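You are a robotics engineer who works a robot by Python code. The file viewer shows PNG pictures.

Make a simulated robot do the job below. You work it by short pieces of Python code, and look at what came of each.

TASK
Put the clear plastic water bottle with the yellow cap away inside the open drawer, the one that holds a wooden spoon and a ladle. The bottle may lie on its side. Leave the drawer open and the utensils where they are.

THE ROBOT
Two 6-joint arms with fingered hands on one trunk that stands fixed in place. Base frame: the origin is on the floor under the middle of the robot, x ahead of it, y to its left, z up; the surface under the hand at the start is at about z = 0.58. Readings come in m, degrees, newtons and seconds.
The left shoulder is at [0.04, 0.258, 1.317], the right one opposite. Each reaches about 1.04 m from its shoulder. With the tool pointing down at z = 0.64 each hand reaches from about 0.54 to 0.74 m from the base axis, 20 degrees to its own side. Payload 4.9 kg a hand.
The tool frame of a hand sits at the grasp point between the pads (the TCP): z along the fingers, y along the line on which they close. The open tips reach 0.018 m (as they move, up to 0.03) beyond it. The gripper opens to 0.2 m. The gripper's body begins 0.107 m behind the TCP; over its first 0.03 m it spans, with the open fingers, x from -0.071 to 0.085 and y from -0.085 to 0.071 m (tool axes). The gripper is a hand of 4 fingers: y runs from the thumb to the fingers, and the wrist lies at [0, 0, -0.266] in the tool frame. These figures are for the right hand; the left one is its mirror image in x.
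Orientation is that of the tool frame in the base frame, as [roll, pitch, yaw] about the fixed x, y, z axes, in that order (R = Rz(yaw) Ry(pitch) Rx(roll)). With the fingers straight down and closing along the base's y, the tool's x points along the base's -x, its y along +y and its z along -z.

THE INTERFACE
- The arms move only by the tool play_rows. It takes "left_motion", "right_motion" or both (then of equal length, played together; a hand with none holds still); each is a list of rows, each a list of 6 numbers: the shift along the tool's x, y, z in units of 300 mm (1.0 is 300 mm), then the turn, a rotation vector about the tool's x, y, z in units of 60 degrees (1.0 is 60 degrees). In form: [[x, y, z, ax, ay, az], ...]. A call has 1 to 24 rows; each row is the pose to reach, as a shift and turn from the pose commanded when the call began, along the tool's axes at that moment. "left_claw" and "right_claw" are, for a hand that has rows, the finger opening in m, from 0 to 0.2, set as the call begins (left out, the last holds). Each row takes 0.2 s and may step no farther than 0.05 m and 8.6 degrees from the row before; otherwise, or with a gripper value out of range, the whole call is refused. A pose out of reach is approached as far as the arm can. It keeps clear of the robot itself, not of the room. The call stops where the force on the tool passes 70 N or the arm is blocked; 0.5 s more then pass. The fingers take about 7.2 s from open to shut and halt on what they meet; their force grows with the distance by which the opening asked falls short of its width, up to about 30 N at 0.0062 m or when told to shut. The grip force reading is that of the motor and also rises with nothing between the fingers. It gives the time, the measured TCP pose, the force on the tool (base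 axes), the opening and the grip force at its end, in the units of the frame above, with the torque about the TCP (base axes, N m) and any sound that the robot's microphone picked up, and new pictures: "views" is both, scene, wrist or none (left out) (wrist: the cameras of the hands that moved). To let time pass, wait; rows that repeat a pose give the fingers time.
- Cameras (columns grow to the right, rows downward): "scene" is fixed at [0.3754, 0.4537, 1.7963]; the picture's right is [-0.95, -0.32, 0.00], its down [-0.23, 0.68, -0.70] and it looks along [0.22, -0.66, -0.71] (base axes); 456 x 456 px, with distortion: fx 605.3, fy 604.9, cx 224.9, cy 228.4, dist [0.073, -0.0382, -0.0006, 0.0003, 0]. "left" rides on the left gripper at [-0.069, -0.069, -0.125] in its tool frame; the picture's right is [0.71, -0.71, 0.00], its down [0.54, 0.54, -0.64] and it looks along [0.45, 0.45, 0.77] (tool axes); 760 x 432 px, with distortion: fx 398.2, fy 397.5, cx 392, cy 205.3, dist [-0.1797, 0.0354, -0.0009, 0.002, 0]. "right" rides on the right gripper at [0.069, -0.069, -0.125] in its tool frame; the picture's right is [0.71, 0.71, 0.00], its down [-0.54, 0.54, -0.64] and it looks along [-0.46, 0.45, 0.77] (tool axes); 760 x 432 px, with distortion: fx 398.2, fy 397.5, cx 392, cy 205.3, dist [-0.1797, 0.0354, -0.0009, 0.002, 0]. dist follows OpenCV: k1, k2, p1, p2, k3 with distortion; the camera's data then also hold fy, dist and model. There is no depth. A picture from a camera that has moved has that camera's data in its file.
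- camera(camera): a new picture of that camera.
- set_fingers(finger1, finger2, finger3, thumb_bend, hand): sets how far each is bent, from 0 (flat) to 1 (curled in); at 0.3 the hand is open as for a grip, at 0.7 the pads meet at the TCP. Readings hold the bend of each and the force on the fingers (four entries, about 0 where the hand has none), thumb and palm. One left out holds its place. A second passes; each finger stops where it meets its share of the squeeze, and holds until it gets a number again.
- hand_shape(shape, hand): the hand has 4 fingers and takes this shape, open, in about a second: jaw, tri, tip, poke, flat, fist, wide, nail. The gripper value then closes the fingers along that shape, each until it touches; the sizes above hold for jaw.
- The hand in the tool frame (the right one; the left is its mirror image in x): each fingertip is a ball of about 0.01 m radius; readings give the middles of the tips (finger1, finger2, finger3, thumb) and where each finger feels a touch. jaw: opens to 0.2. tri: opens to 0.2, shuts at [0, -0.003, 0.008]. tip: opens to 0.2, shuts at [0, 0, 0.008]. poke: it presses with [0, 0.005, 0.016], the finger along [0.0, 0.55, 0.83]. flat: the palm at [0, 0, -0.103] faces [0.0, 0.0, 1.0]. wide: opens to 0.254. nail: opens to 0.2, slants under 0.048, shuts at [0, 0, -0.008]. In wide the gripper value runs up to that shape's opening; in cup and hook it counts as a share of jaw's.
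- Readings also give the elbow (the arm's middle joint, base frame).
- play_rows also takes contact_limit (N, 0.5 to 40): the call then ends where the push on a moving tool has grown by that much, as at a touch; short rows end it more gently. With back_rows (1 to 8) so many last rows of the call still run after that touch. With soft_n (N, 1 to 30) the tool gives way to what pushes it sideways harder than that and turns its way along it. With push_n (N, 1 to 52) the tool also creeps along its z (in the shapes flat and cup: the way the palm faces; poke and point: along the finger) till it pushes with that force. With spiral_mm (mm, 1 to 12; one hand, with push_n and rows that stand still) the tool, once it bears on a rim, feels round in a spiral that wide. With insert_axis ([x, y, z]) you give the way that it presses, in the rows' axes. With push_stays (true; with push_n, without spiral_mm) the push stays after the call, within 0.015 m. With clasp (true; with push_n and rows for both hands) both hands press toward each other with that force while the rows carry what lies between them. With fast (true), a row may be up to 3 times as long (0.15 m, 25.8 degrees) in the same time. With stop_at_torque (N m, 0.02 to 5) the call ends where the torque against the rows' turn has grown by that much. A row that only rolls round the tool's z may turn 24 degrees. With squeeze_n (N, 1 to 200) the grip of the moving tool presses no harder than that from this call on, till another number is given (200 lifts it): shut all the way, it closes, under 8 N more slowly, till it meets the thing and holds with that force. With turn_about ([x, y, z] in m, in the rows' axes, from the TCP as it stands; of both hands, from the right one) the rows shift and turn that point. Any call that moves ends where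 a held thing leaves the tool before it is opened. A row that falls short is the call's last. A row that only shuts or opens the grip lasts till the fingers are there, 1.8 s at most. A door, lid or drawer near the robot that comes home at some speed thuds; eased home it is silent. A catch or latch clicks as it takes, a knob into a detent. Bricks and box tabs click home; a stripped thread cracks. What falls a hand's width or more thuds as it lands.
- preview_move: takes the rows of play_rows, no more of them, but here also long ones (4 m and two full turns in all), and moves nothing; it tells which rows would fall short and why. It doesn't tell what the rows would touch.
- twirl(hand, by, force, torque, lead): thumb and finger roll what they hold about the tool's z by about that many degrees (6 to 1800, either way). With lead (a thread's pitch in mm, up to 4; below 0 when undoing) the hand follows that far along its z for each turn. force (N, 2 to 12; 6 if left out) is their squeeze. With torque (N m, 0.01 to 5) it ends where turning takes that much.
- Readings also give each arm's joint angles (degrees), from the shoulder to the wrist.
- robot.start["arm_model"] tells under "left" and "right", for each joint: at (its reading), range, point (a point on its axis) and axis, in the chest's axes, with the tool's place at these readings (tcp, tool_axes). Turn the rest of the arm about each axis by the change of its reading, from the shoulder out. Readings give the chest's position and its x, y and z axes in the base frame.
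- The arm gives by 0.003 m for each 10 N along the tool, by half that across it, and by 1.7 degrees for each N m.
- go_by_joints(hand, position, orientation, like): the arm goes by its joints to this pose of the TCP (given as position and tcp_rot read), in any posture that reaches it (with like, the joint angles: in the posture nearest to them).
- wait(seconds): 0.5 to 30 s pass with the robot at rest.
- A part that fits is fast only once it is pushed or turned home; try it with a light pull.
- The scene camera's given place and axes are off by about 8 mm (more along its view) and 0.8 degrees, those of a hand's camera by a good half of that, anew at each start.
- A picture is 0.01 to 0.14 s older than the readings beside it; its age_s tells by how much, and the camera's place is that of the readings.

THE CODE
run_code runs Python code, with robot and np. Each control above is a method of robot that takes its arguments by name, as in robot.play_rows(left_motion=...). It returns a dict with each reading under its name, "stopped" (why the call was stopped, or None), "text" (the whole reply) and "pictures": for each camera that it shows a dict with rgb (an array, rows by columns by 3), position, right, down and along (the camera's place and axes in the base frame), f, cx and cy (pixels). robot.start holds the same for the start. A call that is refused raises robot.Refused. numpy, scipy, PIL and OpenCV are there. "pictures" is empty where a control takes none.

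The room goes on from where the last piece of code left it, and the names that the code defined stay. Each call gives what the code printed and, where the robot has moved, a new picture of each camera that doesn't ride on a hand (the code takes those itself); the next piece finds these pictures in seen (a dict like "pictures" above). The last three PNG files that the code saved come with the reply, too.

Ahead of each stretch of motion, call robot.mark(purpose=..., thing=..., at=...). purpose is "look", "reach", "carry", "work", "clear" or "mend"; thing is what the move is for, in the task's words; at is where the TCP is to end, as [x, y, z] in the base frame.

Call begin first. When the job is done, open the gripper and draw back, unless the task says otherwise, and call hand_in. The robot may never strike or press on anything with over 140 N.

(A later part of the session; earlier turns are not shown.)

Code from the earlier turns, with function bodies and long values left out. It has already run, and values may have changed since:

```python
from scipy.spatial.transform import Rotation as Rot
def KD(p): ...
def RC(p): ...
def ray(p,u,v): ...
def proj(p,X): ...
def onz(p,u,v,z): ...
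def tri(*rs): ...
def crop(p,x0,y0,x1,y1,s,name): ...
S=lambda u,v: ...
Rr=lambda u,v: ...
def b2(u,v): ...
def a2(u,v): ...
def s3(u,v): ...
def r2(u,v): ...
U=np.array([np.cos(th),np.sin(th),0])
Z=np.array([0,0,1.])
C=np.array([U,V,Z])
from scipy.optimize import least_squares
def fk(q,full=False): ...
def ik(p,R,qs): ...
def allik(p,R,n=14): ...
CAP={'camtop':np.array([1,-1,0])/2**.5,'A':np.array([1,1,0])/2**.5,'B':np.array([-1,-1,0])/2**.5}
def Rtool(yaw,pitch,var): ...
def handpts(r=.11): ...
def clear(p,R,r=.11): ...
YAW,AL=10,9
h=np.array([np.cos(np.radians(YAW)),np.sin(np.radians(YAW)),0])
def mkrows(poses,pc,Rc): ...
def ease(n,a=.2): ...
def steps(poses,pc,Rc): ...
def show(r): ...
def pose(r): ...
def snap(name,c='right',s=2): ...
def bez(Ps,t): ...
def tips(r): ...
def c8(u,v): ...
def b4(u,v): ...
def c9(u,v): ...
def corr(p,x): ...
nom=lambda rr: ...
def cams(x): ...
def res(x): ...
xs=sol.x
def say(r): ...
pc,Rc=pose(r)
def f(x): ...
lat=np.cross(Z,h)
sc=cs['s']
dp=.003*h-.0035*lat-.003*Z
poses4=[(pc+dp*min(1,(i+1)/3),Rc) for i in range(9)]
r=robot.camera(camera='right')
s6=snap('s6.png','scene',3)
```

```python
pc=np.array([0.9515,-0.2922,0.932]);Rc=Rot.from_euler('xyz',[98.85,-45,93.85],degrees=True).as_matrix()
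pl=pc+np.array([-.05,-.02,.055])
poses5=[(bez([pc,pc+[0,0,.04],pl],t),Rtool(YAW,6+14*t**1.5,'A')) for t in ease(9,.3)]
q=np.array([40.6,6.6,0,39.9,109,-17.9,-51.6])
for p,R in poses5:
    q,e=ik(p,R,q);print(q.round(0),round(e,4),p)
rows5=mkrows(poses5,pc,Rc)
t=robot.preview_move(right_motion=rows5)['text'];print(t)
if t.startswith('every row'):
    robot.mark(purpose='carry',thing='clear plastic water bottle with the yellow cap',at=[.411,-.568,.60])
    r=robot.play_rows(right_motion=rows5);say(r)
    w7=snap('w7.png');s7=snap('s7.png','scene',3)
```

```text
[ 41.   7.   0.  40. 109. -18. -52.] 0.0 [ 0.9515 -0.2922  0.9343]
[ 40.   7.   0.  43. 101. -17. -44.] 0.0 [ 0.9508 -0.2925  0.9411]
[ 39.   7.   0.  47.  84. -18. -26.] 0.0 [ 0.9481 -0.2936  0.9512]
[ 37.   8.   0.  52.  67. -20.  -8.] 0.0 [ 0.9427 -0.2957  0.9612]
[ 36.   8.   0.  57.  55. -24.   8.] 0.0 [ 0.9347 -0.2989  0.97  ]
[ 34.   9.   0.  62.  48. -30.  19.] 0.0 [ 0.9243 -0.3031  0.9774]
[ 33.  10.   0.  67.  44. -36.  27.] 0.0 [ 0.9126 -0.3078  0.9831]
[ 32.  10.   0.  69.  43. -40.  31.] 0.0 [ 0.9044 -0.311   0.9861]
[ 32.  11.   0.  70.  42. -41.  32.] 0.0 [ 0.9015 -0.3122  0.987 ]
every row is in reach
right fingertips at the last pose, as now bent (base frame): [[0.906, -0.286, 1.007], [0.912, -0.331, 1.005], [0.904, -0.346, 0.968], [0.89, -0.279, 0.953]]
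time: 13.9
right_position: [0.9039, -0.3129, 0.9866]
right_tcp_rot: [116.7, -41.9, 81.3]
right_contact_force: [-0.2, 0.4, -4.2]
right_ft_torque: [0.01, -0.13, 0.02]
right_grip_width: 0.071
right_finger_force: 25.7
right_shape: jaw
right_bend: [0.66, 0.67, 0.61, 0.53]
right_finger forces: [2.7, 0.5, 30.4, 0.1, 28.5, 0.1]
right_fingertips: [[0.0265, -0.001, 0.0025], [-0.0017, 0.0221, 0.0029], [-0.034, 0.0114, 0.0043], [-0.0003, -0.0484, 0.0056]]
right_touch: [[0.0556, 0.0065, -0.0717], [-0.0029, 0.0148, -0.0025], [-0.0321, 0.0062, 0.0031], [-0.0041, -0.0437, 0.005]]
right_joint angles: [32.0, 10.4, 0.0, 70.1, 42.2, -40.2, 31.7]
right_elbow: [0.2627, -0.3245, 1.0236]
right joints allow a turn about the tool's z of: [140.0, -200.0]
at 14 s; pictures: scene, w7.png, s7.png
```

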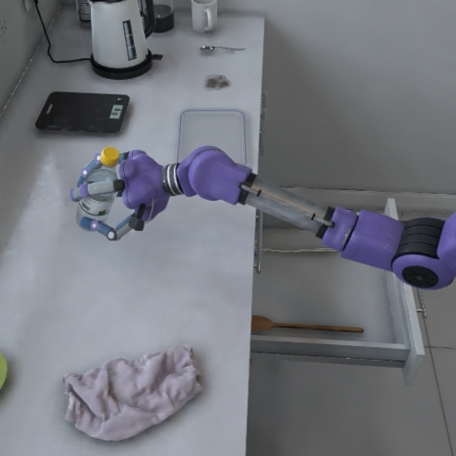

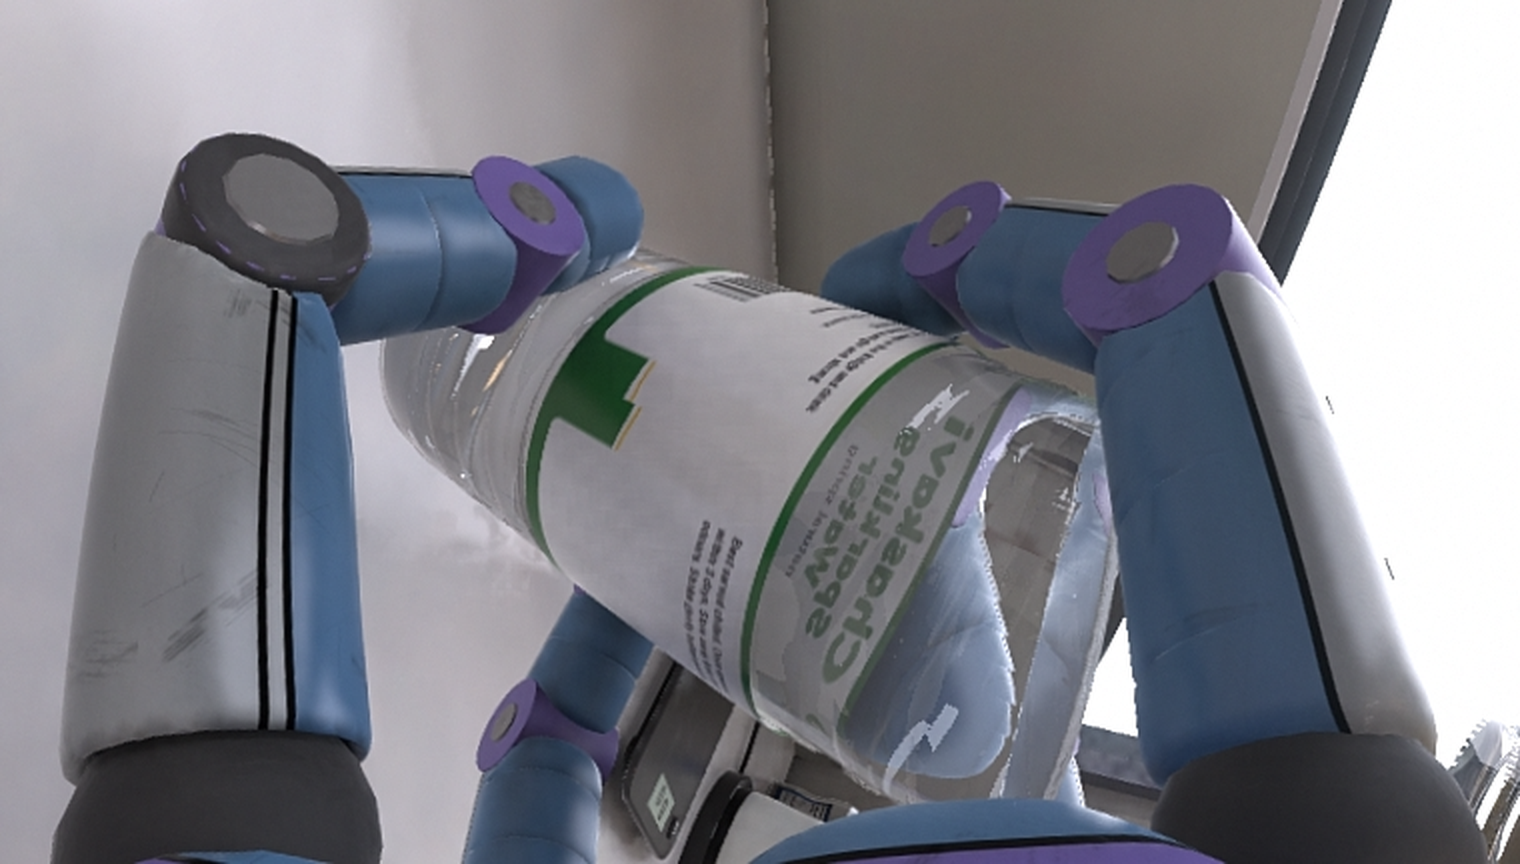

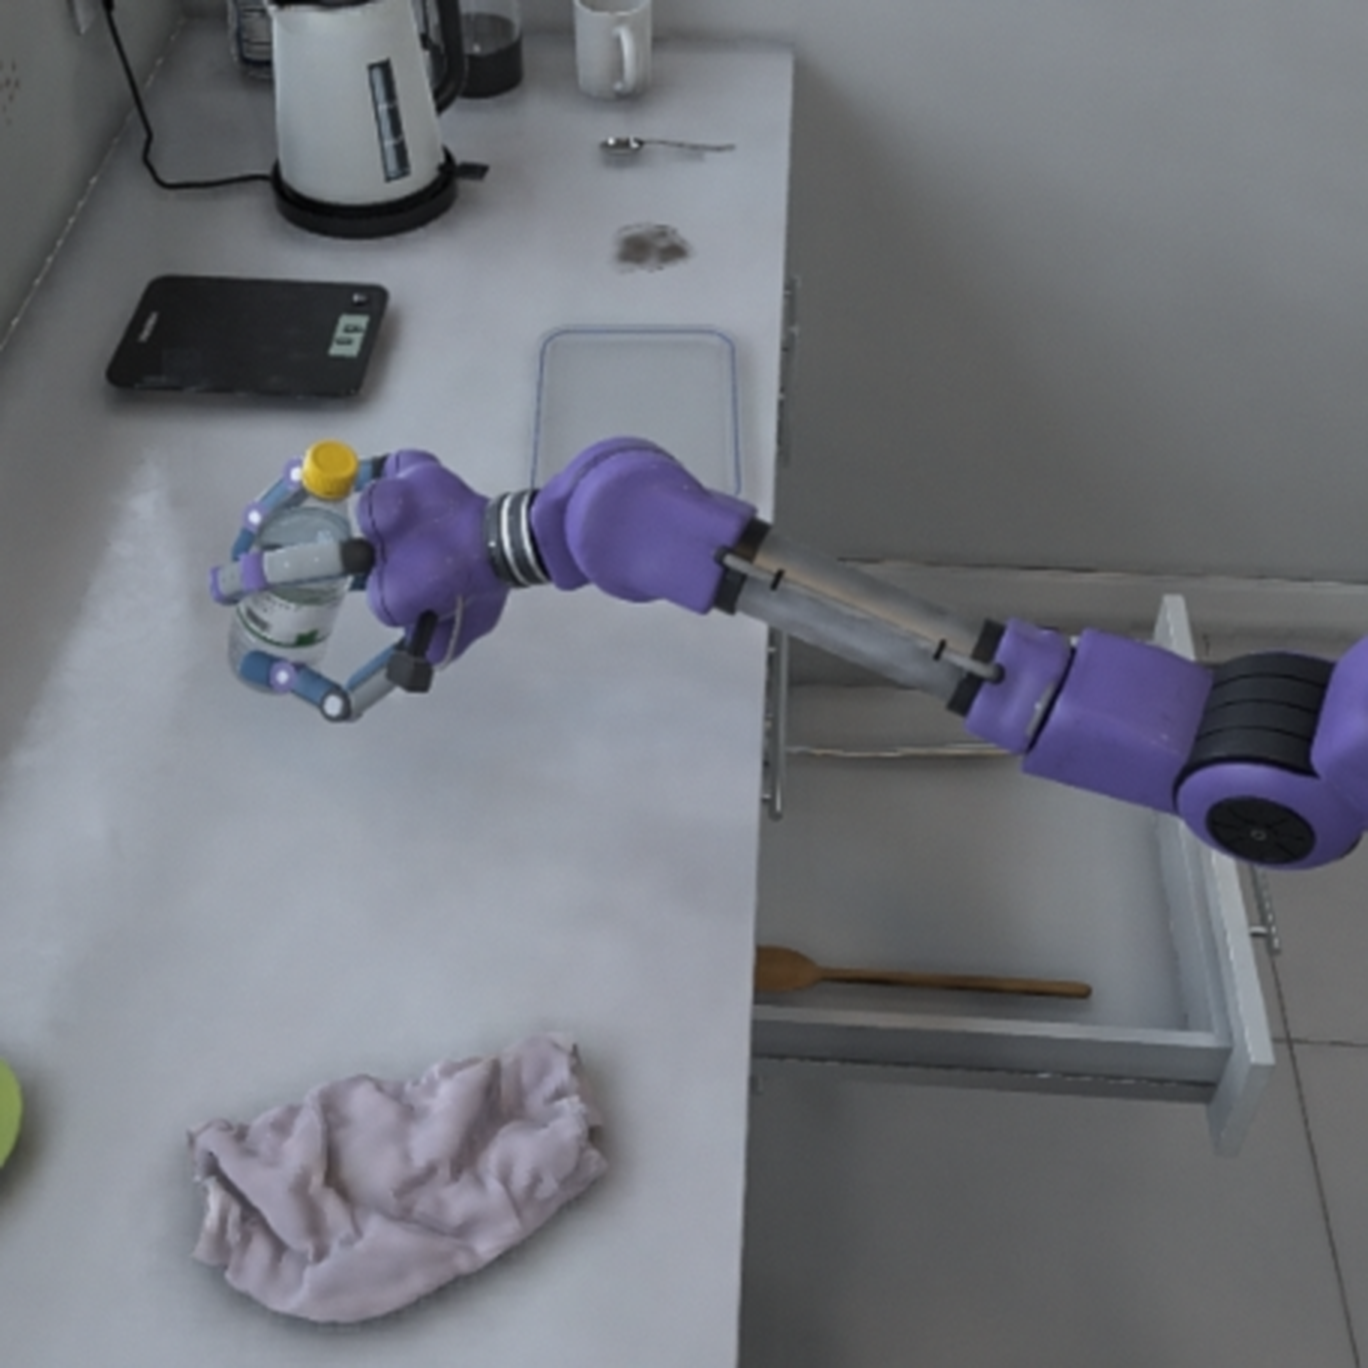

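```python
def fitbottle(w,s,r,edges,capuv,x0):
    p,R=pose(r);cw=corr(w,xs[6:12]);c=CAP['A'];l=np.array([1,-1,0])/2**.5
    E=[(R.T@(o-p),R.T@d) for o,d in [ray(cw,*r2(*uv)) for uv in edges]]
    def geo(x):
        a=np.cos(x[3])*np.cos(x[4])*c+np.sin(x[4])*l-np.sin(x[3])*np.cos(x[4])*Z
        return x[0]*c+x[1]*l+x[2]*Z,a
    def f(x):
        b,a=geo(x);o_=[]
        for (o,d),hh in zip(E,[.061,.061,.1125,.1125]):
            n=np.cross(a,d);n/=np.linalg.norm(n);o_.append((abs((b-o)@n)-.0324)/.0005)
            st=np.linalg.lstsq(np.c_[a,-d],o-b,rcond=None)[0];o_.append((st[0]-hh)/.003)
        if capuv is not None:o_+=list(proj(sc,p+R@(b+.217*a))[0]-s3(*capuv))
        return o_
    so=least_squares(f,x0);print(so.x[:3],np.degrees(so.x[3:]),np.round(so.fun,1));return geo(so.x)
bb,ba=fitbottle(w7,s7,r,[(690,265),(550,563),(965,346),(757,722)],(330,460),[-.08,0,.02,.6,0])
def bottlepts(bb,ba):
    e1=np.cross(ba,Z);e1/=np.linalg.norm(e1);e2=np.cross(ba,e1)
    return np.array([bb+ba*s+rad*(np.cos(a)*e1+np.sin(a)*e2) for s,rad in [(0,.026),(.008,.0324),(.07,.0324),(.133,.0324),(.195,.016),(.217,.015)] for a in np.linspace(0,2*np.pi,16,endpoint=False)])
BP=bottlepts(bb,ba);FT=np.array(r['right_fingertips'])
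for pit in [95,100,105,110,115]:
    R=Rtool(14,pit,'A');W=BP@R.T;p=C.T@[.235,-.655,.58-W[:,2].min()]
    q,e=ik(p,R,[5,32,0,66,59,-101,49]);pts=fk(q,True)[2]
    print(pit,'tcp z',p[2].round(3),'incl',np.degrees(np.arcsin((R@ba)[2])).round(1),'tips over floor',((p+FT@R.T)[:,2]-.58).round(3),'U range',((p+W)@U).min().round(3),((p+W)@U).max().round(3),q.round(0),round(e,4),'wrist',C@pts[5])
```

```text
[-0.0696 -0.0107  0.0279] [40.4543  7.0933] [-0.5 -1.2 -0.9 -0.2  0.4  1.3  0.9  0.1  0.5  0.2]
95 tcp z 0.624 incl 35.1 tips over floor [0.04  0.04  0.041 0.041] U range 0.148 0.348 [ -4.  38.   0.  75.  66. -95.  51.] 0.0 wrist [ 0.2583 -0.6554  0.8883]
100 tcp z 0.619 incl 30.2 tips over floor [0.034 0.034 0.038 0.04 ] U range 0.148 0.355 [   1.   35.    0.   71.   63. -101.   52.] 0.0 wrist [ 0.2812 -0.6558  0.881 ]
105 tcp z 0.615 incl 25.2 tips over floor [0.028 0.028 0.035 0.038] U range 0.149 0.362 [   5.   32.    0.   66.   60. -107.   53.] 0.0 wrist [ 0.3039 -0.6562  0.8715]
110 tcp z 0.61 incl 20.3 tips over floor [0.022 0.022 0.031 0.037] U range 0.15 0.368 [  10.   29.    0.   59.   56. -111.   53.] 0.0 wrist [ 0.326  -0.6566  0.8597]
115 tcp z 0.605 incl 15.3 tips over floor [0.015 0.016 0.028 0.034] U range 0.153 0.372 [  15.   26.    0.   52.   52. -113.   53.] 0.0 wrist [ 0.3474 -0.657   0.8457]
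at 14 s; pictures: none, as the robot has not moved
```

```python
pc,Rc=pose(r);c0=C@pc;print(c0)
ctrl=[c0,[.50,-.60,1.0],[.235,-.655,1.02],[.235,-.655,.70]]
tt=np.linspace(0,1,400);cur=np.array([bez(ctrl,t) for t in tt]);sarc=np.r_[0,np.cumsum(np.linalg.norm(np.diff(cur,axis=0),axis=1))];print(sarc[-1])
def clear2(p,R,rr=.05):
    hp=handpts(rr);W=np.r_[p+hp[:,:3]@R.T,p+BP@R.T]@C.T;rad=np.r_[hp[:,3],np.zeros(len(BP))];rad[len(hp)-1]=.075
    dc=np.hypot(np.maximum(.452-W[:,0],0),np.maximum(W[:,2]-.85,0))-rad
    dh=np.hypot(W[:,0]-.442,W[:,2]-.745)-.006-rad
    df=np.hypot(np.maximum(W[:,0]-.114,0),np.maximum(W[:,2]-.69,0))-rad
    return np.round([dc.min(),dh.min(),df.min()],3)
poses6=[];q=np.array(r['right_joint angles'])
for t in ease(24,.2):
    c=np.array([np.interp(t*sarc[-1],sarc,cur[:,k]) for k in range(3)]);p=C.T@c;R=Rtool(10-2*t,20+(102-20)*t,'A');poses6.append((p,R))
    q,e=ik(p,R,q);print(q.round(0),round(e,4),c,clear2(p,R),'elbow',fk(q,True)[2][3].round(2))
print(steps(poses6,pc,Rc));rows6=mkrows(poses6,pc,Rc)
print(robot.preview_move(right_motion=rows6)['text'])
```

```text
[ 0.7921 -0.5362  0.9866]
0.7454524392982
[ 32.  11.   0.  71.  42. -42.  33.] 0.0 [ 0.7882 -0.537   0.9868] [0.052 0.268 0.502] elbow [ 0.26 -0.33  1.02]
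[ 31.  12.   0.  73.  42. -45.  35.] 0.0 [ 0.7763 -0.5396  0.9873] [0.053 0.271 0.5  ] elbow [ 0.25 -0.33  1.02]
[ 29.  13.   0.  77.  43. -49.  39.] 0.0 [ 0.7566 -0.5439  0.9882] [0.055 0.278 0.496] elbow [ 0.24 -0.34  1.01]
[ 26.  16.   0.  83.  44. -56.  44.] 0.0 [ 0.729  -0.5499  0.9895] [0.058 0.272 0.491] elbow [ 0.23 -0.36  1.01]
[ 24.  20.   0.  88.  48. -63.  50.] 0.0 [ 0.6936 -0.5576  0.9909] [0.062 0.261 0.488] elbow [ 0.21 -0.38  1.01]
[ 21.  24.   0.  94.  52. -71.  56.] 0.0 [ 0.6556 -0.5658  0.9921] [0.065 0.235 0.485] elbow [ 0.19 -0.41  1.01]
[ 18.  29.   0.  98.  57. -77.  62.] 0.0 [ 0.6177 -0.574   0.9927] [0.068 0.211 0.485] elbow [ 0.17 -0.44  1.02]
[ 15.  35.   0. 102.  63. -82.  67.] 0.0 [ 0.5797 -0.5821  0.9924] [0.069 0.192 0.469] elbow [ 0.15 -0.47  1.03]
[ 12.  42.   0. 105.  69. -85.  71.] 0.0 [ 0.5418 -0.5902  0.991 ] [0.069 0.18  0.438] elbow [ 0.13 -0.51  1.05]
[  8.  50.   0. 108.  75. -85.  75.] 0.0 [ 0.5039 -0.5983  0.9881] [0.067 0.171 0.404] elbow [ 0.11 -0.54  1.09]
[  3.  60.   0. 110.  81. -83.  78.] 0.0 [ 0.4663 -0.6063  0.9831] [0.064 0.163 0.371] elbow [ 0.08 -0.58  1.13]
[ -5.  73.   0. 112.  87. -75.  79.] 0.0 [ 0.429  -0.6142  0.9755] [0.074 0.161 0.339] elbow [ 0.06 -0.61  1.21]
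[-15.  90.   0. 112.  94. -62.  78.] 0.0058 [ 0.3926 -0.6219  0.9644] [0.095 0.167 0.307] elbow [ 0.07 -0.63  1.31]
[-16.  90.   0. 110.  98. -68.  78.] 0.0152 [ 0.3578 -0.6293  0.949 ] [0.106 0.175 0.276] elbow [ 0.07 -0.63  1.31]
[-18.  90.   0. 109. 101. -72.  77.] 0.0206 [ 0.3256 -0.6361  0.9285] [0.107 0.184 0.243] elbow [ 0.07 -0.63  1.31]
[-22.  90.   0. 107. 102. -73.  76.] 0.021 [ 0.2974 -0.642   0.9026] [0.115 0.172 0.207] elbow [ 0.07 -0.63  1.3 ]
[-26.  90.   0. 106. 101. -72.  74.] 0.0154 [ 0.2745 -0.6468  0.8716] [0.128 0.161 0.17 ] elbow [ 0.07 -0.63  1.3 ]
[-30.  90.   0. 104. 100. -68.  72.] 0.0035 [ 0.2574 -0.6503  0.837 ] [0.129 0.152 0.133] elbow [ 0.07 -0.63  1.3 ]
[-18.  68.   0. 100.  93. -92.  74.] 0.0 [ 0.2458 -0.6528  0.8001] [0.111 0.147 0.1  ] elbow [ 0.03 -0.6   1.17]
[ -11.   56.    0.   95.   88. -104.   74.] 0.0 [ 0.2391 -0.6541  0.7645] [0.1   0.132 0.073] elbow [ 0.03 -0.57  1.11]
[  -7.   49.    0.   90.   84. -111.   72.] 0.0 [ 0.2362 -0.6547  0.7364] [0.098 0.11  0.056] elbow [ 0.04 -0.54  1.07]
[  -4.   45.    0.   85.   81. -114.   71.] 0.0 [ 0.2352 -0.655   0.7162] [0.096 0.094 0.046] elbow [ 0.05 -0.52  1.05]
[  -2.   42.    0.   83.   78. -115.   70.] 0.0 [ 0.235 -0.655  0.704] [0.094 0.086 0.041] elbow [ 0.06 -0.51  1.04]
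[  -2.   42.    0.   82.   78. -115.   70.] 0.0 [ 0.235 -0.655  0.7  ] [0.093 0.083 0.039] elbow [ 0.06 -0.51  1.04]
(np.float64(0.038825402737468796), np.float64(4.27210288160448))
right hand would fall short: row 13, 14, 15, 16, 17, 18, 19 (row 13: the arm can't take that pose from this posture; short by 0.021 m and 2.0 degrees; another posture of the arm reaches the last pose)
right fingertips at the last pose, as now bent (base frame): [[0.409, -0.553, 0.698], [0.41, -0.59, 0.699], [0.383, -0.608, 0.703], [0.356, -0.545, 0.704]]
at 14 s; pictures: scene
```

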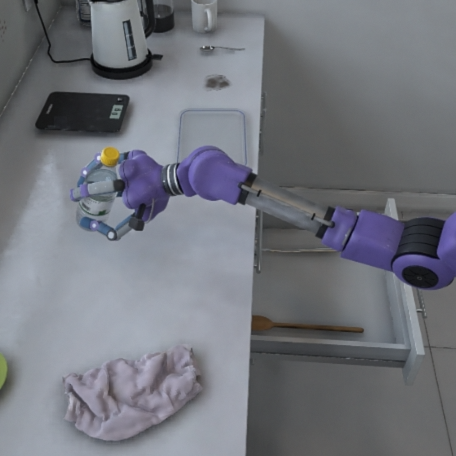

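```python
ctrl=[c0,[.50,-.51,1.0],[.24,-.55,1.01],[.24,-.645,.70]]
cur=np.array([bez(ctrl,t) for t in tt]);sarc=np.r_[0,np.cumsum(np.linalg.norm(np.diff(cur,axis=0),axis=1))]
poses6=[];q=np.array(r['right_joint angles']);Q=[];CL=[]
for t in ease(24,.2):
    c=np.array([np.interp(t*sarc[-1],sarc,cur[:,k]) for k in range(3)]);p=C.T@c;R=Rtool(10-2*t,20+(102-20)*t,'A');poses6.append((p,R))
    q,e=ik(p,R,q);Q.append(q);CL.append(clear2(p,R));print(q.round(0),round(e,4),c,CL[-1],'elbow',fk(q,True)[2][3].round(2))
print(steps(poses6,pc,Rc));rows6=mkrows(poses6,pc,Rc)
t=robot.preview_move(right_motion=rows6)['text'];print(t)
if t.startswith('every row') and np.max(Q,0)[1]<68 and np.min(CL)>.035:
    robot.mark(purpose='carry',thing='clear plastic water bottle with the yellow cap',at=[.40,-.57,.61])
    r=robot.play_rows(right_motion=rows6);say(r)
    w8=snap('w8.png');s8=snap('s8.png','scene',3)
```

```text
[ 32.  11.   0.  71.  42. -42.  33.] 0.0 [ 0.7881 -0.5358  0.9868] [0.052 0.268 0.502] elbow [ 0.26 -0.33  1.02]
[ 30.  11.   0.  74.  42. -45.  36.] 0.0 [ 0.7761 -0.5348  0.9873] [0.053 0.271 0.499] elbow [ 0.25 -0.33  1.02]
[ 28.  12.   0.  79.  41. -50.  40.] 0.0 [ 0.756  -0.5333  0.9882] [0.055 0.278 0.495] elbow [ 0.24 -0.34  1.01]
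[ 25.  14.   0.  85.  42. -57.  46.] 0.0 [ 0.7279 -0.5315  0.9894] [0.058 0.272 0.491] elbow [ 0.22 -0.35  1.  ]
[ 22.  17.   0.  92.  44. -65.  52.] 0.0 [ 0.6919 -0.5297  0.9906] [0.061 0.26  0.486] elbow [ 0.2  -0.36  1.  ]
[ 19.  20.   0.  98.  48. -73.  59.] 0.0 [ 0.6533 -0.5286  0.9915] [0.065 0.233 0.484] elbow [ 0.18 -0.39  1.  ]
[ 16.  24.   0. 103.  52. -80.  65.] 0.0 [ 0.6146 -0.5283  0.9917] [0.067 0.208 0.482] elbow [ 0.16 -0.41  1.  ]
[ 13.  29.   0. 108.  58. -87.  71.] 0.0 [ 0.576  -0.529   0.9908] [0.068 0.189 0.466] elbow [ 0.15 -0.44  1.01]
[ 10.  35.   0. 112.  64. -91.  77.] 0.0 [ 0.5374 -0.5305  0.9887] [0.067 0.176 0.433] elbow [ 0.12 -0.47  1.02]
[  6.  43.   0. 116.  70. -93.  82.] 0.0 [ 0.499  -0.5332  0.9849] [0.064 0.167 0.398] elbow [ 0.1  -0.51  1.05]
[  2.  52.   0. 119.  76. -92.  86.] 0.0 [ 0.4611 -0.537   0.9788] [0.061 0.158 0.364] elbow [ 0.08 -0.55  1.09]
[ -4.  64.   0. 121.  81. -85.  89.] 0.0 [ 0.4238 -0.5422  0.97  ] [0.072 0.157 0.331] elbow [ 0.06 -0.59  1.15]
[-18.  90.   0. 122.  85. -62.  92.] 0.0008 [ 0.3878 -0.5488  0.9576] [0.096 0.162 0.299] elbow [ 0.07 -0.63  1.31]
[-19.  90.   0. 121.  89. -68.  91.] 0.0104 [ 0.354  -0.5571  0.9409] [0.101 0.171 0.267] elbow [ 0.07 -0.63  1.31]
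[-21.  90.   0. 119.  92. -71.  90.] 0.0159 [ 0.3234 -0.5668  0.9195] [0.103 0.176 0.234] elbow [ 0.07 -0.63  1.3 ]
[-24.  90.   0. 117.  94. -72.  88.] 0.0163 [ 0.2972 -0.5779  0.8933] [0.112 0.164 0.2  ] elbow [ 0.07 -0.63  1.3 ]
[-28.  90.   0. 114.  94. -70.  84.] 0.0107 [ 0.2763 -0.5898  0.8632] [0.124 0.153 0.165] elbow [ 0.07 -0.63  1.3 ]
[-28.  84.   0. 111.  93. -74.  81.] 0.0 [ 0.2607 -0.6021  0.83  ] [0.123 0.145 0.13 ] elbow [ 0.05 -0.63  1.27]
[-18.  64.   0. 105.  90. -96.  80.] 0.0 [ 0.25   -0.6143  0.795 ] [0.105 0.141 0.099] elbow [ 0.02 -0.59  1.15]
[ -12.   53.    0.   98.   86. -107.   77.] 0.0 [ 0.2438 -0.6256  0.7613] [0.095 0.127 0.075] elbow [ 0.03 -0.56  1.09]
[  -7.   47.    0.   92.   83. -112.   75.] 0.0 [ 0.2412 -0.6342  0.7346] [0.093 0.105 0.059] elbow [ 0.04 -0.53  1.06]
[  -4.   43.    0.   87.   80. -115.   73.] 0.0 [ 0.2402 -0.6402  0.7154] [0.091 0.089 0.05 ] elbow [ 0.05 -0.51  1.04]
[  -2.   41.    0.   84.   78. -116.   72.] 0.0 [ 0.24   -0.6438  0.7038] [0.089 0.081 0.045] elbow [ 0.06 -0.5   1.03]
[  -1.   41.    0.   83.   77. -116.   71.] 0.0 [ 0.24  -0.645  0.7  ] [0.088 0.078 0.044] elbow [ 0.06 -0.5   1.03]
(np.float64(0.03865652116410003), np.float64(4.27210288160448))
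right hand would fall short: row 13, 14, 15, 16, 17, 18 (row 13: the arm can't take that pose from this posture; short by 0.005 m and 0.0 degrees; another posture of the arm reaches the last pose)
right fingertips at the last pose, as now bent (base frame): [[0.411, -0.542, 0.698], [0.412, -0.579, 0.699], [0.385, -0.597, 0.703], [0.358, -0.534, 0.704]]
at 14 s; pictures: scene
```

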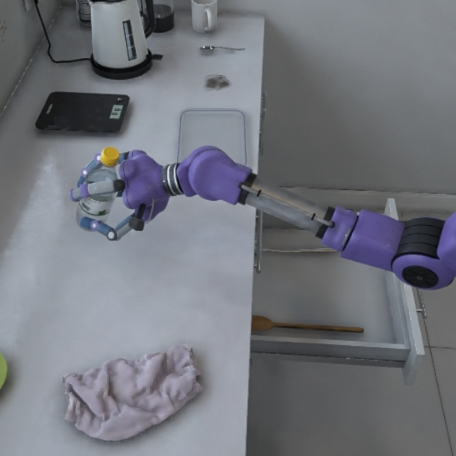

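```python
def plan(ctrl,pw,pend,verbose=False):
    cur=np.array([bez(ctrl,t) for t in tt]);sarc=np.r_[0,np.cumsum(np.linalg.norm(np.diff(cur,axis=0),axis=1))]
    ps_=[];q=np.array(r['right_joint angles']);Q=[];CL=[];EE=[]
    for t in ease(24,.2):
        c=np.array([np.interp(t*sarc[-1],sarc,cur[:,k]) for k in range(3)]);p=C.T@c;g=1-max(1-t,0)**pw;R=Rtool(10-2*g,20+(pend-20)*g,'A');ps_.append((p,R))
        q,e=ik(p,R,q);Q.append(q);CL.append(clear2(p,R));EE.append(e)
        if verbose:print(q.round(0),round(e,4),c,CL[-1])
    print(pw,'maxJ2',np.max(Q,0)[1].round(0),'minJ6',np.min(Q,0)[5].round(0),'err',round(max(EE),4),'clear',np.min(CL,0),steps(ps_,pc,Rc))
    return ps_
for ctrl in [[c0,[.50,-.53,.97],[.24,-.58,.98],[.24,-.645,.70]],[c0,[.50,-.49,.97],[.24,-.50,.97],[.24,-.635,.70]]]:
    for pw in [1.3,1.6,2]: plan(ctrl,pw,102)
```

```text
1.3 maxJ2 69.0 minJ6 -118.0 err 0.0 clear [0.044 0.078 0.044] (np.float64(0.03747004939461601), np.float64(5.267781522154721))
1.6 maxJ2 58.0 minJ6 -129.0 err 0.0 clear [0.049 0.078 0.044] (np.float64(0.03747004939461601), np.float64(6.1497810267760755))
2 maxJ2 53.0 minJ6 -148.0 err 0.0 clear [0.052 0.078 0.044] (np.float64(0.03747004939461601), np.float64(7.164670752903818))
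1.3 maxJ2 63.0 minJ6 -118.0 err 0.0 clear [0.041 0.078 0.044] (np.float64(0.037966711426916384), np.float64(5.267781522154721))
1.6 maxJ2 54.0 minJ6 -135.0 err 0.0 clear [0.046 0.078 0.044] (np.float64(0.037966711426916384), np.float64(6.1497810267760755))
2 maxJ2 49.0 minJ6 -156.0 err 0.0 clear [0.051 0.078 0.044] (np.float64(0.037966711426916384), np.float64(7.164670752903818))
at 14 s; pictures: none, as the robot has not moved
```

```python
poses6=plan([c0,[.50,-.53,.97],[.24,-.59,.98],[.24,-.648,.70]],1.65,102)
rows6=mkrows(poses6,pc,Rc)
t=robot.preview_move(right_motion=rows6)['text'];print(t)
if t.startswith('every row'):
    robot.mark(purpose='carry',thing='clear plastic water bottle with the yellow cap',at=[.40,-.565,.61])
    r=robot.play_rows(right_motion=rows6);say(r)
    w8=snap('w8.png');s8=snap('s8.png','scene',3)
```

```text
1.65 maxJ2 58.0 minJ6 -131.0 err 0.0 clear [0.049 0.078 0.044] (np.float64(0.03747637129523805), np.float64(6.286381213126225))
every row is in reach
right fingertips at the last pose, as now bent (base frame): [[0.412, -0.545, 0.698], [0.413, -0.582, 0.699], [0.386, -0.6, 0.703], [0.359, -0.537, 0.704]]
time: 19.2
right_position: [0.3993, -0.5632, 0.7023]
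right_tcp_rot: [-171.3, 8.7, 53.6]
right_contact_force: [0.2, -0.3, -4.7]
right_ft_torque: [-0.04, 0.03, 0.0]
right_grip_width: 0.0714
right_finger_force: 26.3
right_shape: jaw
right_bend: [0.63, 0.69, 0.61, 0.53]
right_finger forces: [2.2, 8.5, 28.8, 0.1, 29.1, 0.1]
right_fingertips: [[0.0298, 0.0015, 0.0051], [-0.0055, 0.0215, 0.0], [-0.035, 0.0109, 0.0036], [-0.0003, -0.0484, 0.0056]]
right_touch: [[0.0574, 0.0061, -0.0719], [-0.0035, 0.0159, -0.0039], [-0.0326, 0.0049, 0.0025], [-0.0029, -0.0435, 0.0051]]
right_joint angles: [-1.4, 40.8, 0.0, 82.8, 77.6, -117.0, 71.5]
right_elbow: [0.0659, -0.5031, 1.0326]
right joints allow a turn about the tool's z of: [100.0, -240.0]
at 19 s; pictures: scene, w8.png, s8.png
```

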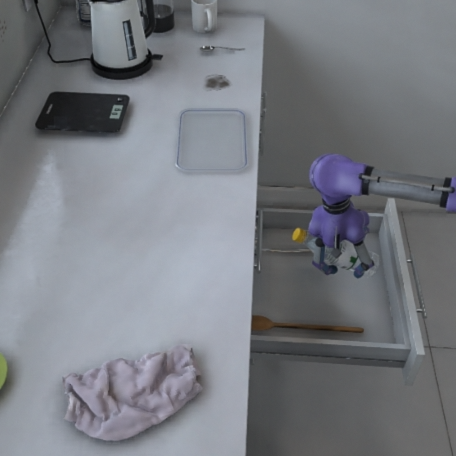

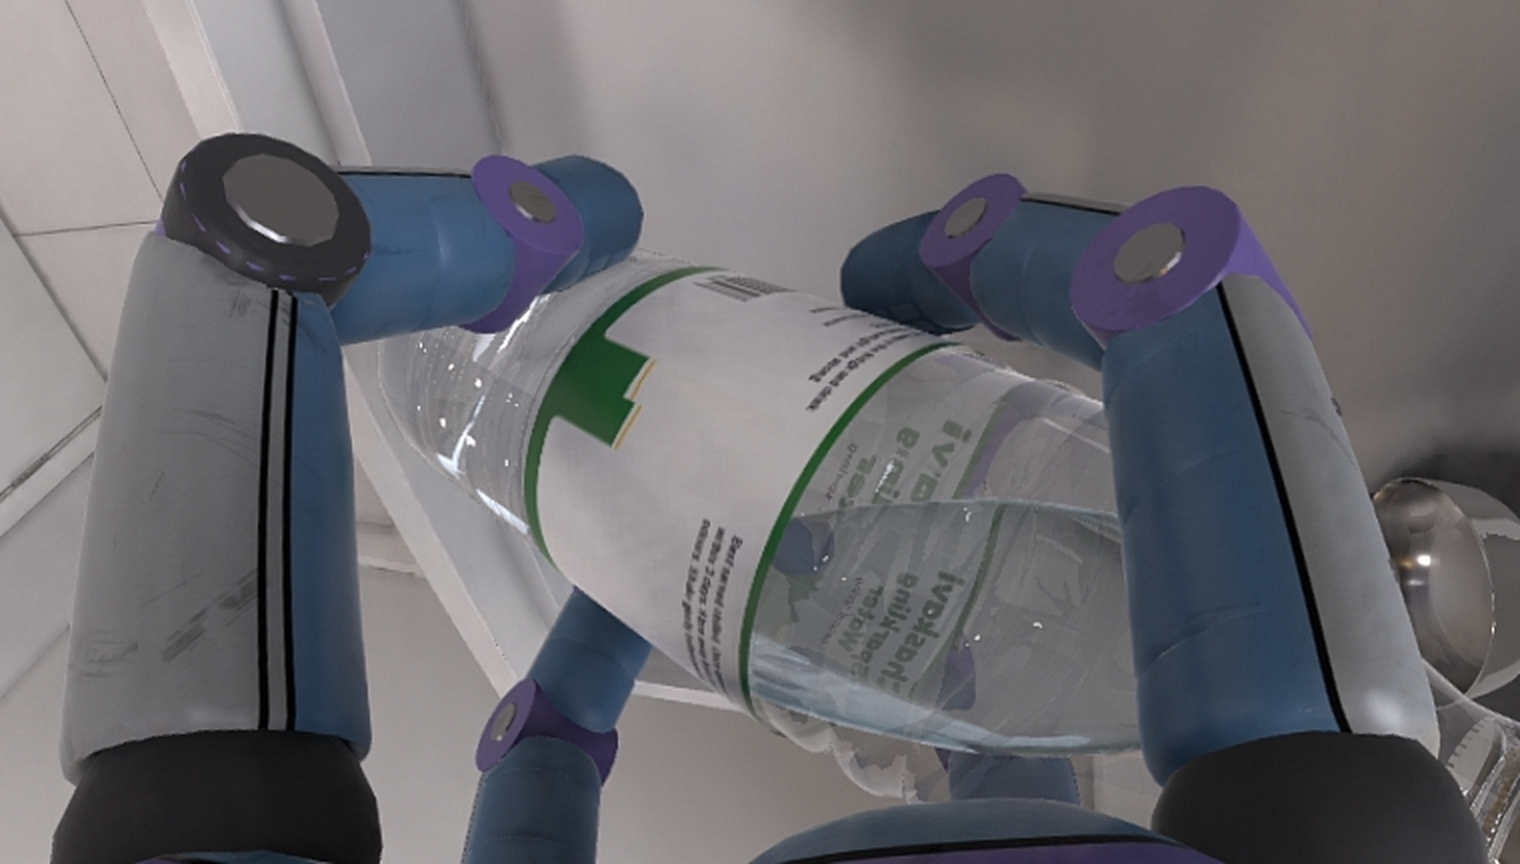

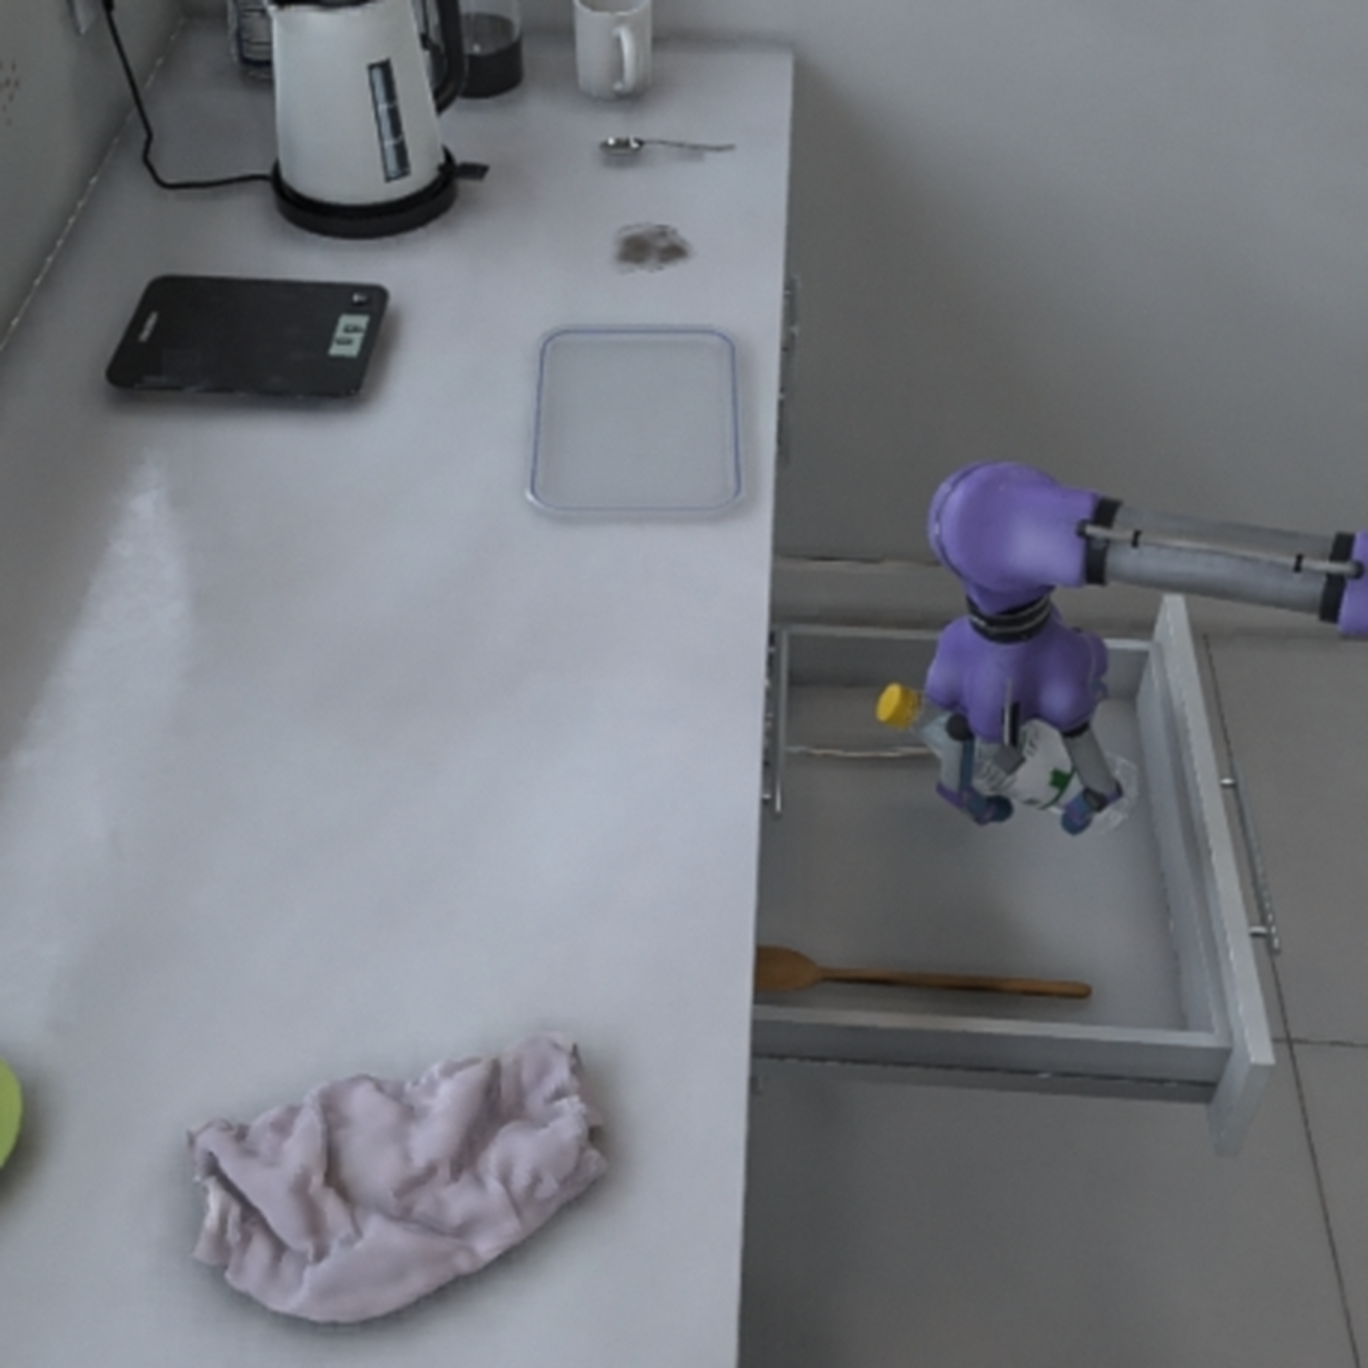

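```python
c8_=corr(w8,xs[6:12]);wl=C@onz(c8_,*r2(485,90),.58);print('front wall foot',wl)
pc,Rc=pose(r);c0=C@pc
ce=np.array([.238,-.650,.624])
poses7=[(C.T@(c0+(ce-c0)*t),Rtool(8,102+14*t,'A')) for t in ease(9,.25)]
print([clear2(*x) for x in poses7[::4]])
rows7=mkrows(poses7,pc,Rc);t=robot.preview_move(right_motion=rows7)['text'];print(t)
assert t.startswith('every row') and wl[0]<.135
robot.mark(purpose='carry',thing='clear plastic water bottle with the yellow cap',at=(C.T@[.238,-.65,.604]).round(3).tolist())
r=robot.play_rows(right_motion=rows7);print(r['stopped'],r['right_position'],r['right_contact_force'])
if r['stopped'] is None and r['right_contact_force'][2]<-3:
    pc,Rc=pose(r)
    r=robot.play_rows(right_motion=mkrows([(pc-Z*.0025*(i+1),Rc) for i in range(13)],pc,Rc),contact_limit=2.0)
say(r);w9=snap('w9.png');s9=snap('s9.png','scene',3)
```

```text
front wall foot [ 0.1076 -0.6156  0.58  ]
[array([0.088, 0.078, 0.044]), array([0.06, 0.07, 0.04]), array([0.024, 0.066, 0.042])]
every row is in reach
right fingertips at the last pose, as now bent (base frame): [[0.412, -0.546, 0.611], [0.41, -0.586, 0.62], [0.385, -0.604, 0.629], [0.359, -0.54, 0.634]]
None [0.3968, -0.5697, 0.6264] [0.0, -0.1, -4.3]
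time: 23.9
right_position: [0.3969, -0.5689, 0.6031]
right_tcp_rot: [-160.9, 18.0, 56.0]
right_contact_force: [0.3, 0.1, -4.1]
right_ft_torque: [0.01, 0.01, -0.01]
right_grip_width: 0.0713
right_finger_force: 26.3
right_shape: jaw
right_bend: [0.63, 0.69, 0.61, 0.53]
right_finger forces: [3.1, 9.6, 28.6, 0.0, 29.0, 0.0]
right_fingertips: [[0.0304, 0.0, 0.0049], [-0.0045, 0.0208, 0.0003], [-0.0345, 0.0113, 0.0033], [-0.0003, -0.0484, 0.0056]]
right_touch: [[0.0568, 0.0067, -0.0731], [-0.0035, 0.0146, -0.0036], [-0.0312, 0.0054, 0.0022], [-0.0037, -0.0434, 0.0052]]
right_joint angles: [17.8, 26.3, 0.0, 47.9, 53.2, -114.2, 57.8]
right_elbow: [0.1719, -0.423, 1.0098]
right joints allow a turn about the tool's z of: [110.0, -230.0]
stopped in row 10 (right hand): the force on the tool changed by as much as was asked; the commanded pose now lies on the row's line, as far along as the tool got
at 24 s; pictures: scene, w9.png, s9.png
```

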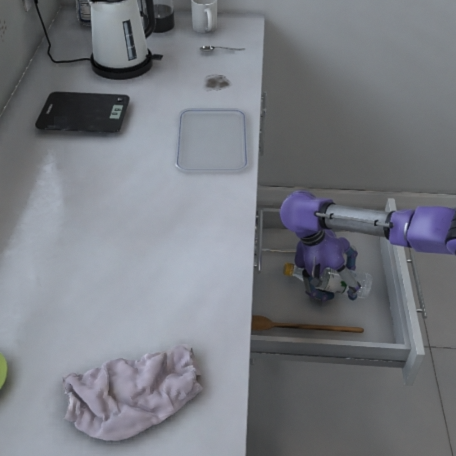

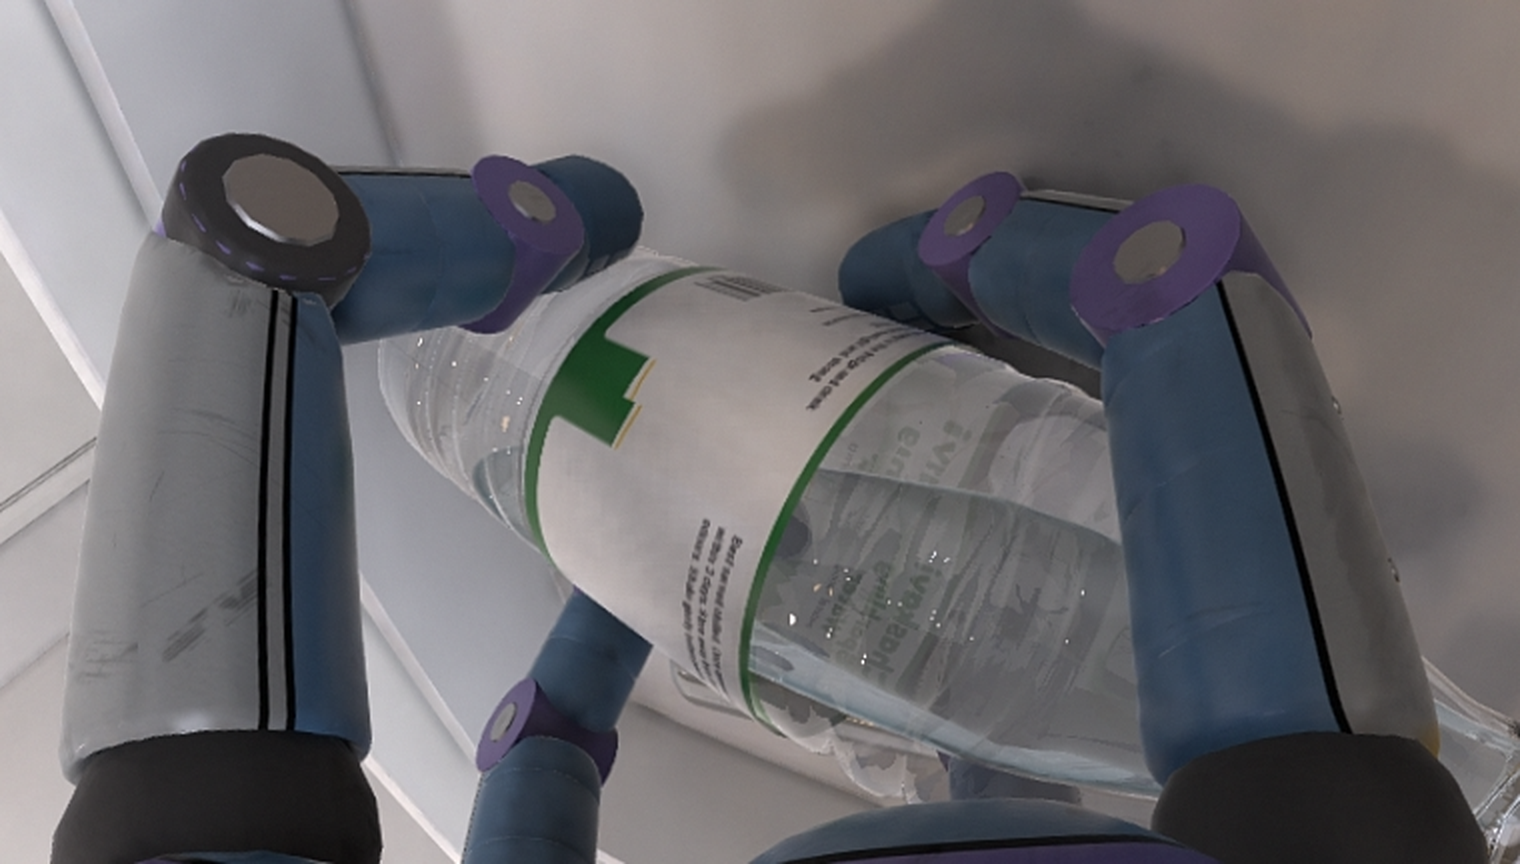

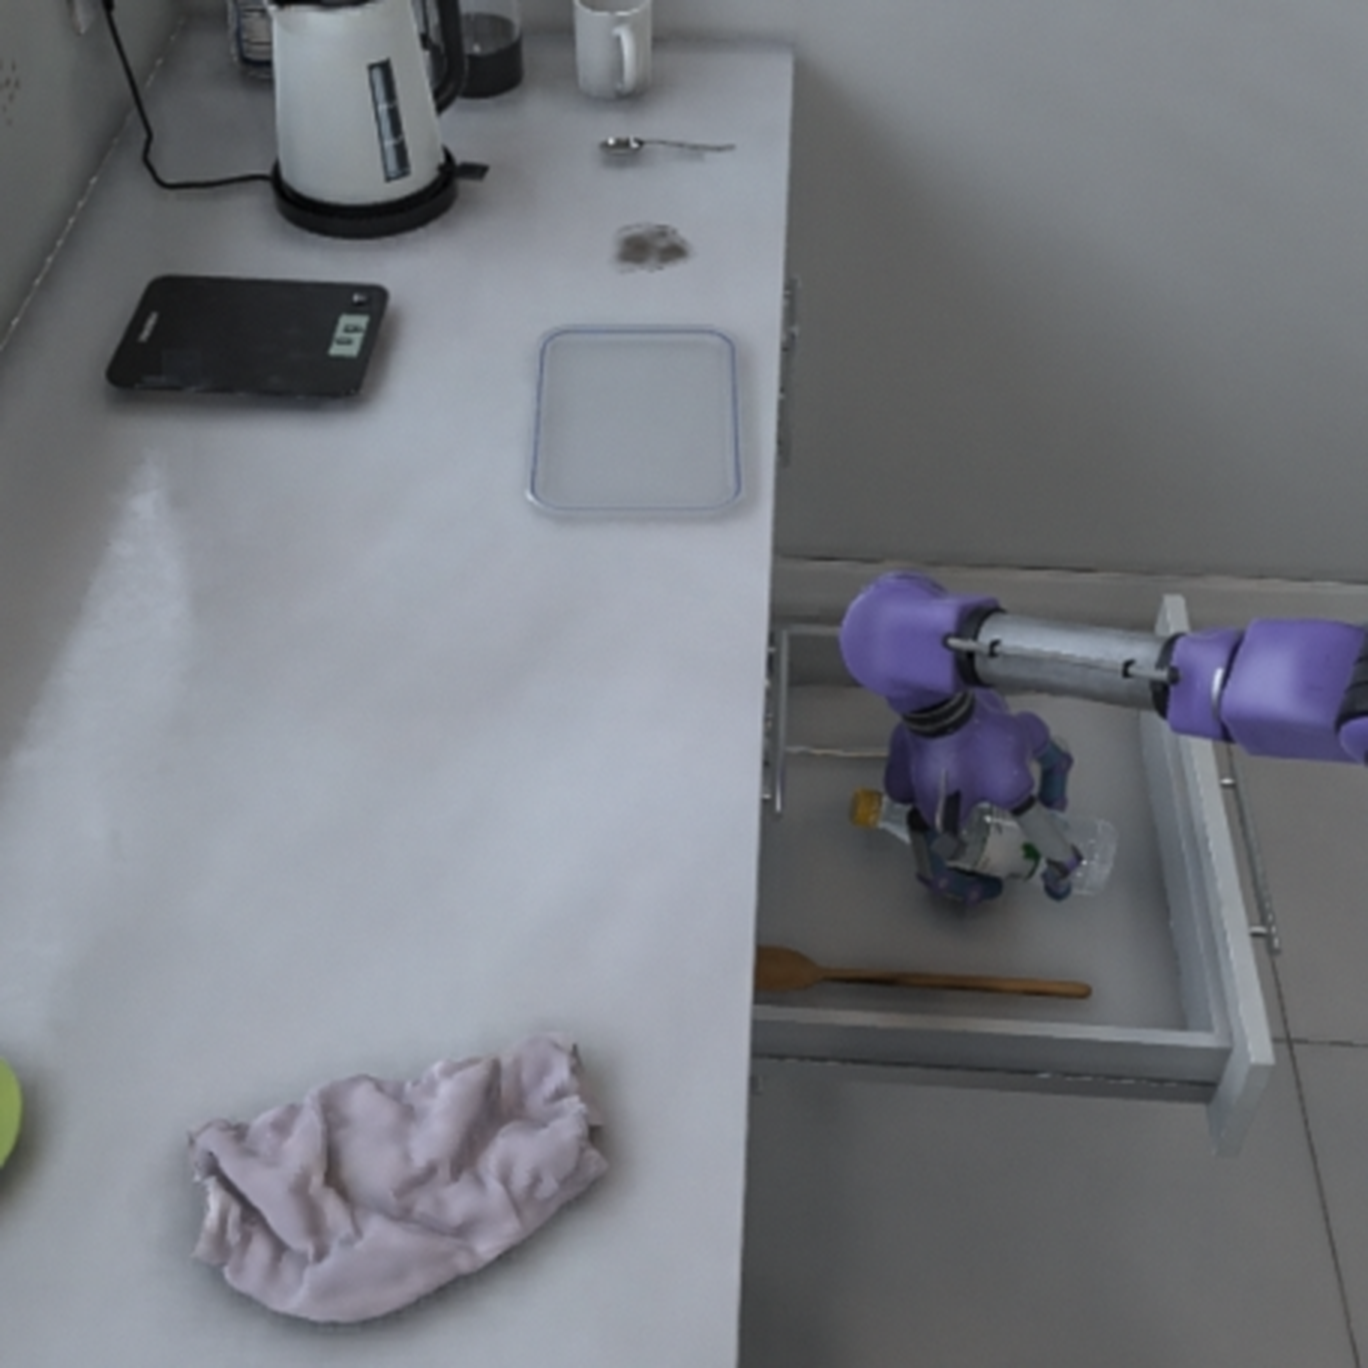

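```python
pc,Rc=pose(r)
n=np.arange(1,16)
ph=np.interp(n,[0,1,2,3,6,15],[26,22.5,19,16.5,12,5]);zz=np.interp(n,[0,1,2,4,15],[pc[2],.6075,.6105,.611,.608])
poses8=[(np.r_[pc[:2],z],Rtool(8,90+a,'A')) for a,z in zip(ph,zz)]
rows8=mkrows(poses8,pc,Rc);t=robot.preview_move(right_motion=rows8)['text'];print(t)
assert t.startswith('every row')
robot.mark(purpose='clear',thing='clear plastic water bottle with the yellow cap',at=poses8[-1][0].round(3).tolist())
r=robot.play_rows(right_motion=rows8,right_claw=0.14)
say(r);w10=snap('w10.png');s10=snap('s10.png','scene',3)
```

```text
every row is in reach
right fingertips at the last pose, as now bent (base frame): [[0.415, -0.545, 0.603], [0.412, -0.585, 0.609], [0.386, -0.603, 0.607], [0.358, -0.54, 0.606]]
time: 27.1
right_position: [0.3968, -0.5683, 0.61]
right_tcp_rot: [-176.8, 3.6, 53.4]
right_contact_force: [0.8, 0.6, -0.6]
right_ft_torque: [-0.01, -0.02, 0.01]
right_grip_width: 0.1445
right_finger_force: 0.1
right_shape: jaw
right_bend: [0.42, 0.42, 0.42, 0.41]
right_finger forces: [0.0, 0.0, 0.0, 0.0, 0.1, 0.0]
right_fingertips: [[0.0802, -0.0002, 0.0083], [0.0008, 0.0799, 0.0078], [-0.0804, 0.0006, 0.0074], [-0.0004, -0.0806, 0.0088]]
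right_joint angles: [-3.3, 36.1, 0.0, 73.1, 63.8, -93.0, 54.7]
right_elbow: [0.0545, -0.4771, 1.0153]
right joints allow a turn about the tool's z of: [110.0, -220.0]
at 27 s; pictures: scene, w10.png, s10.png
```

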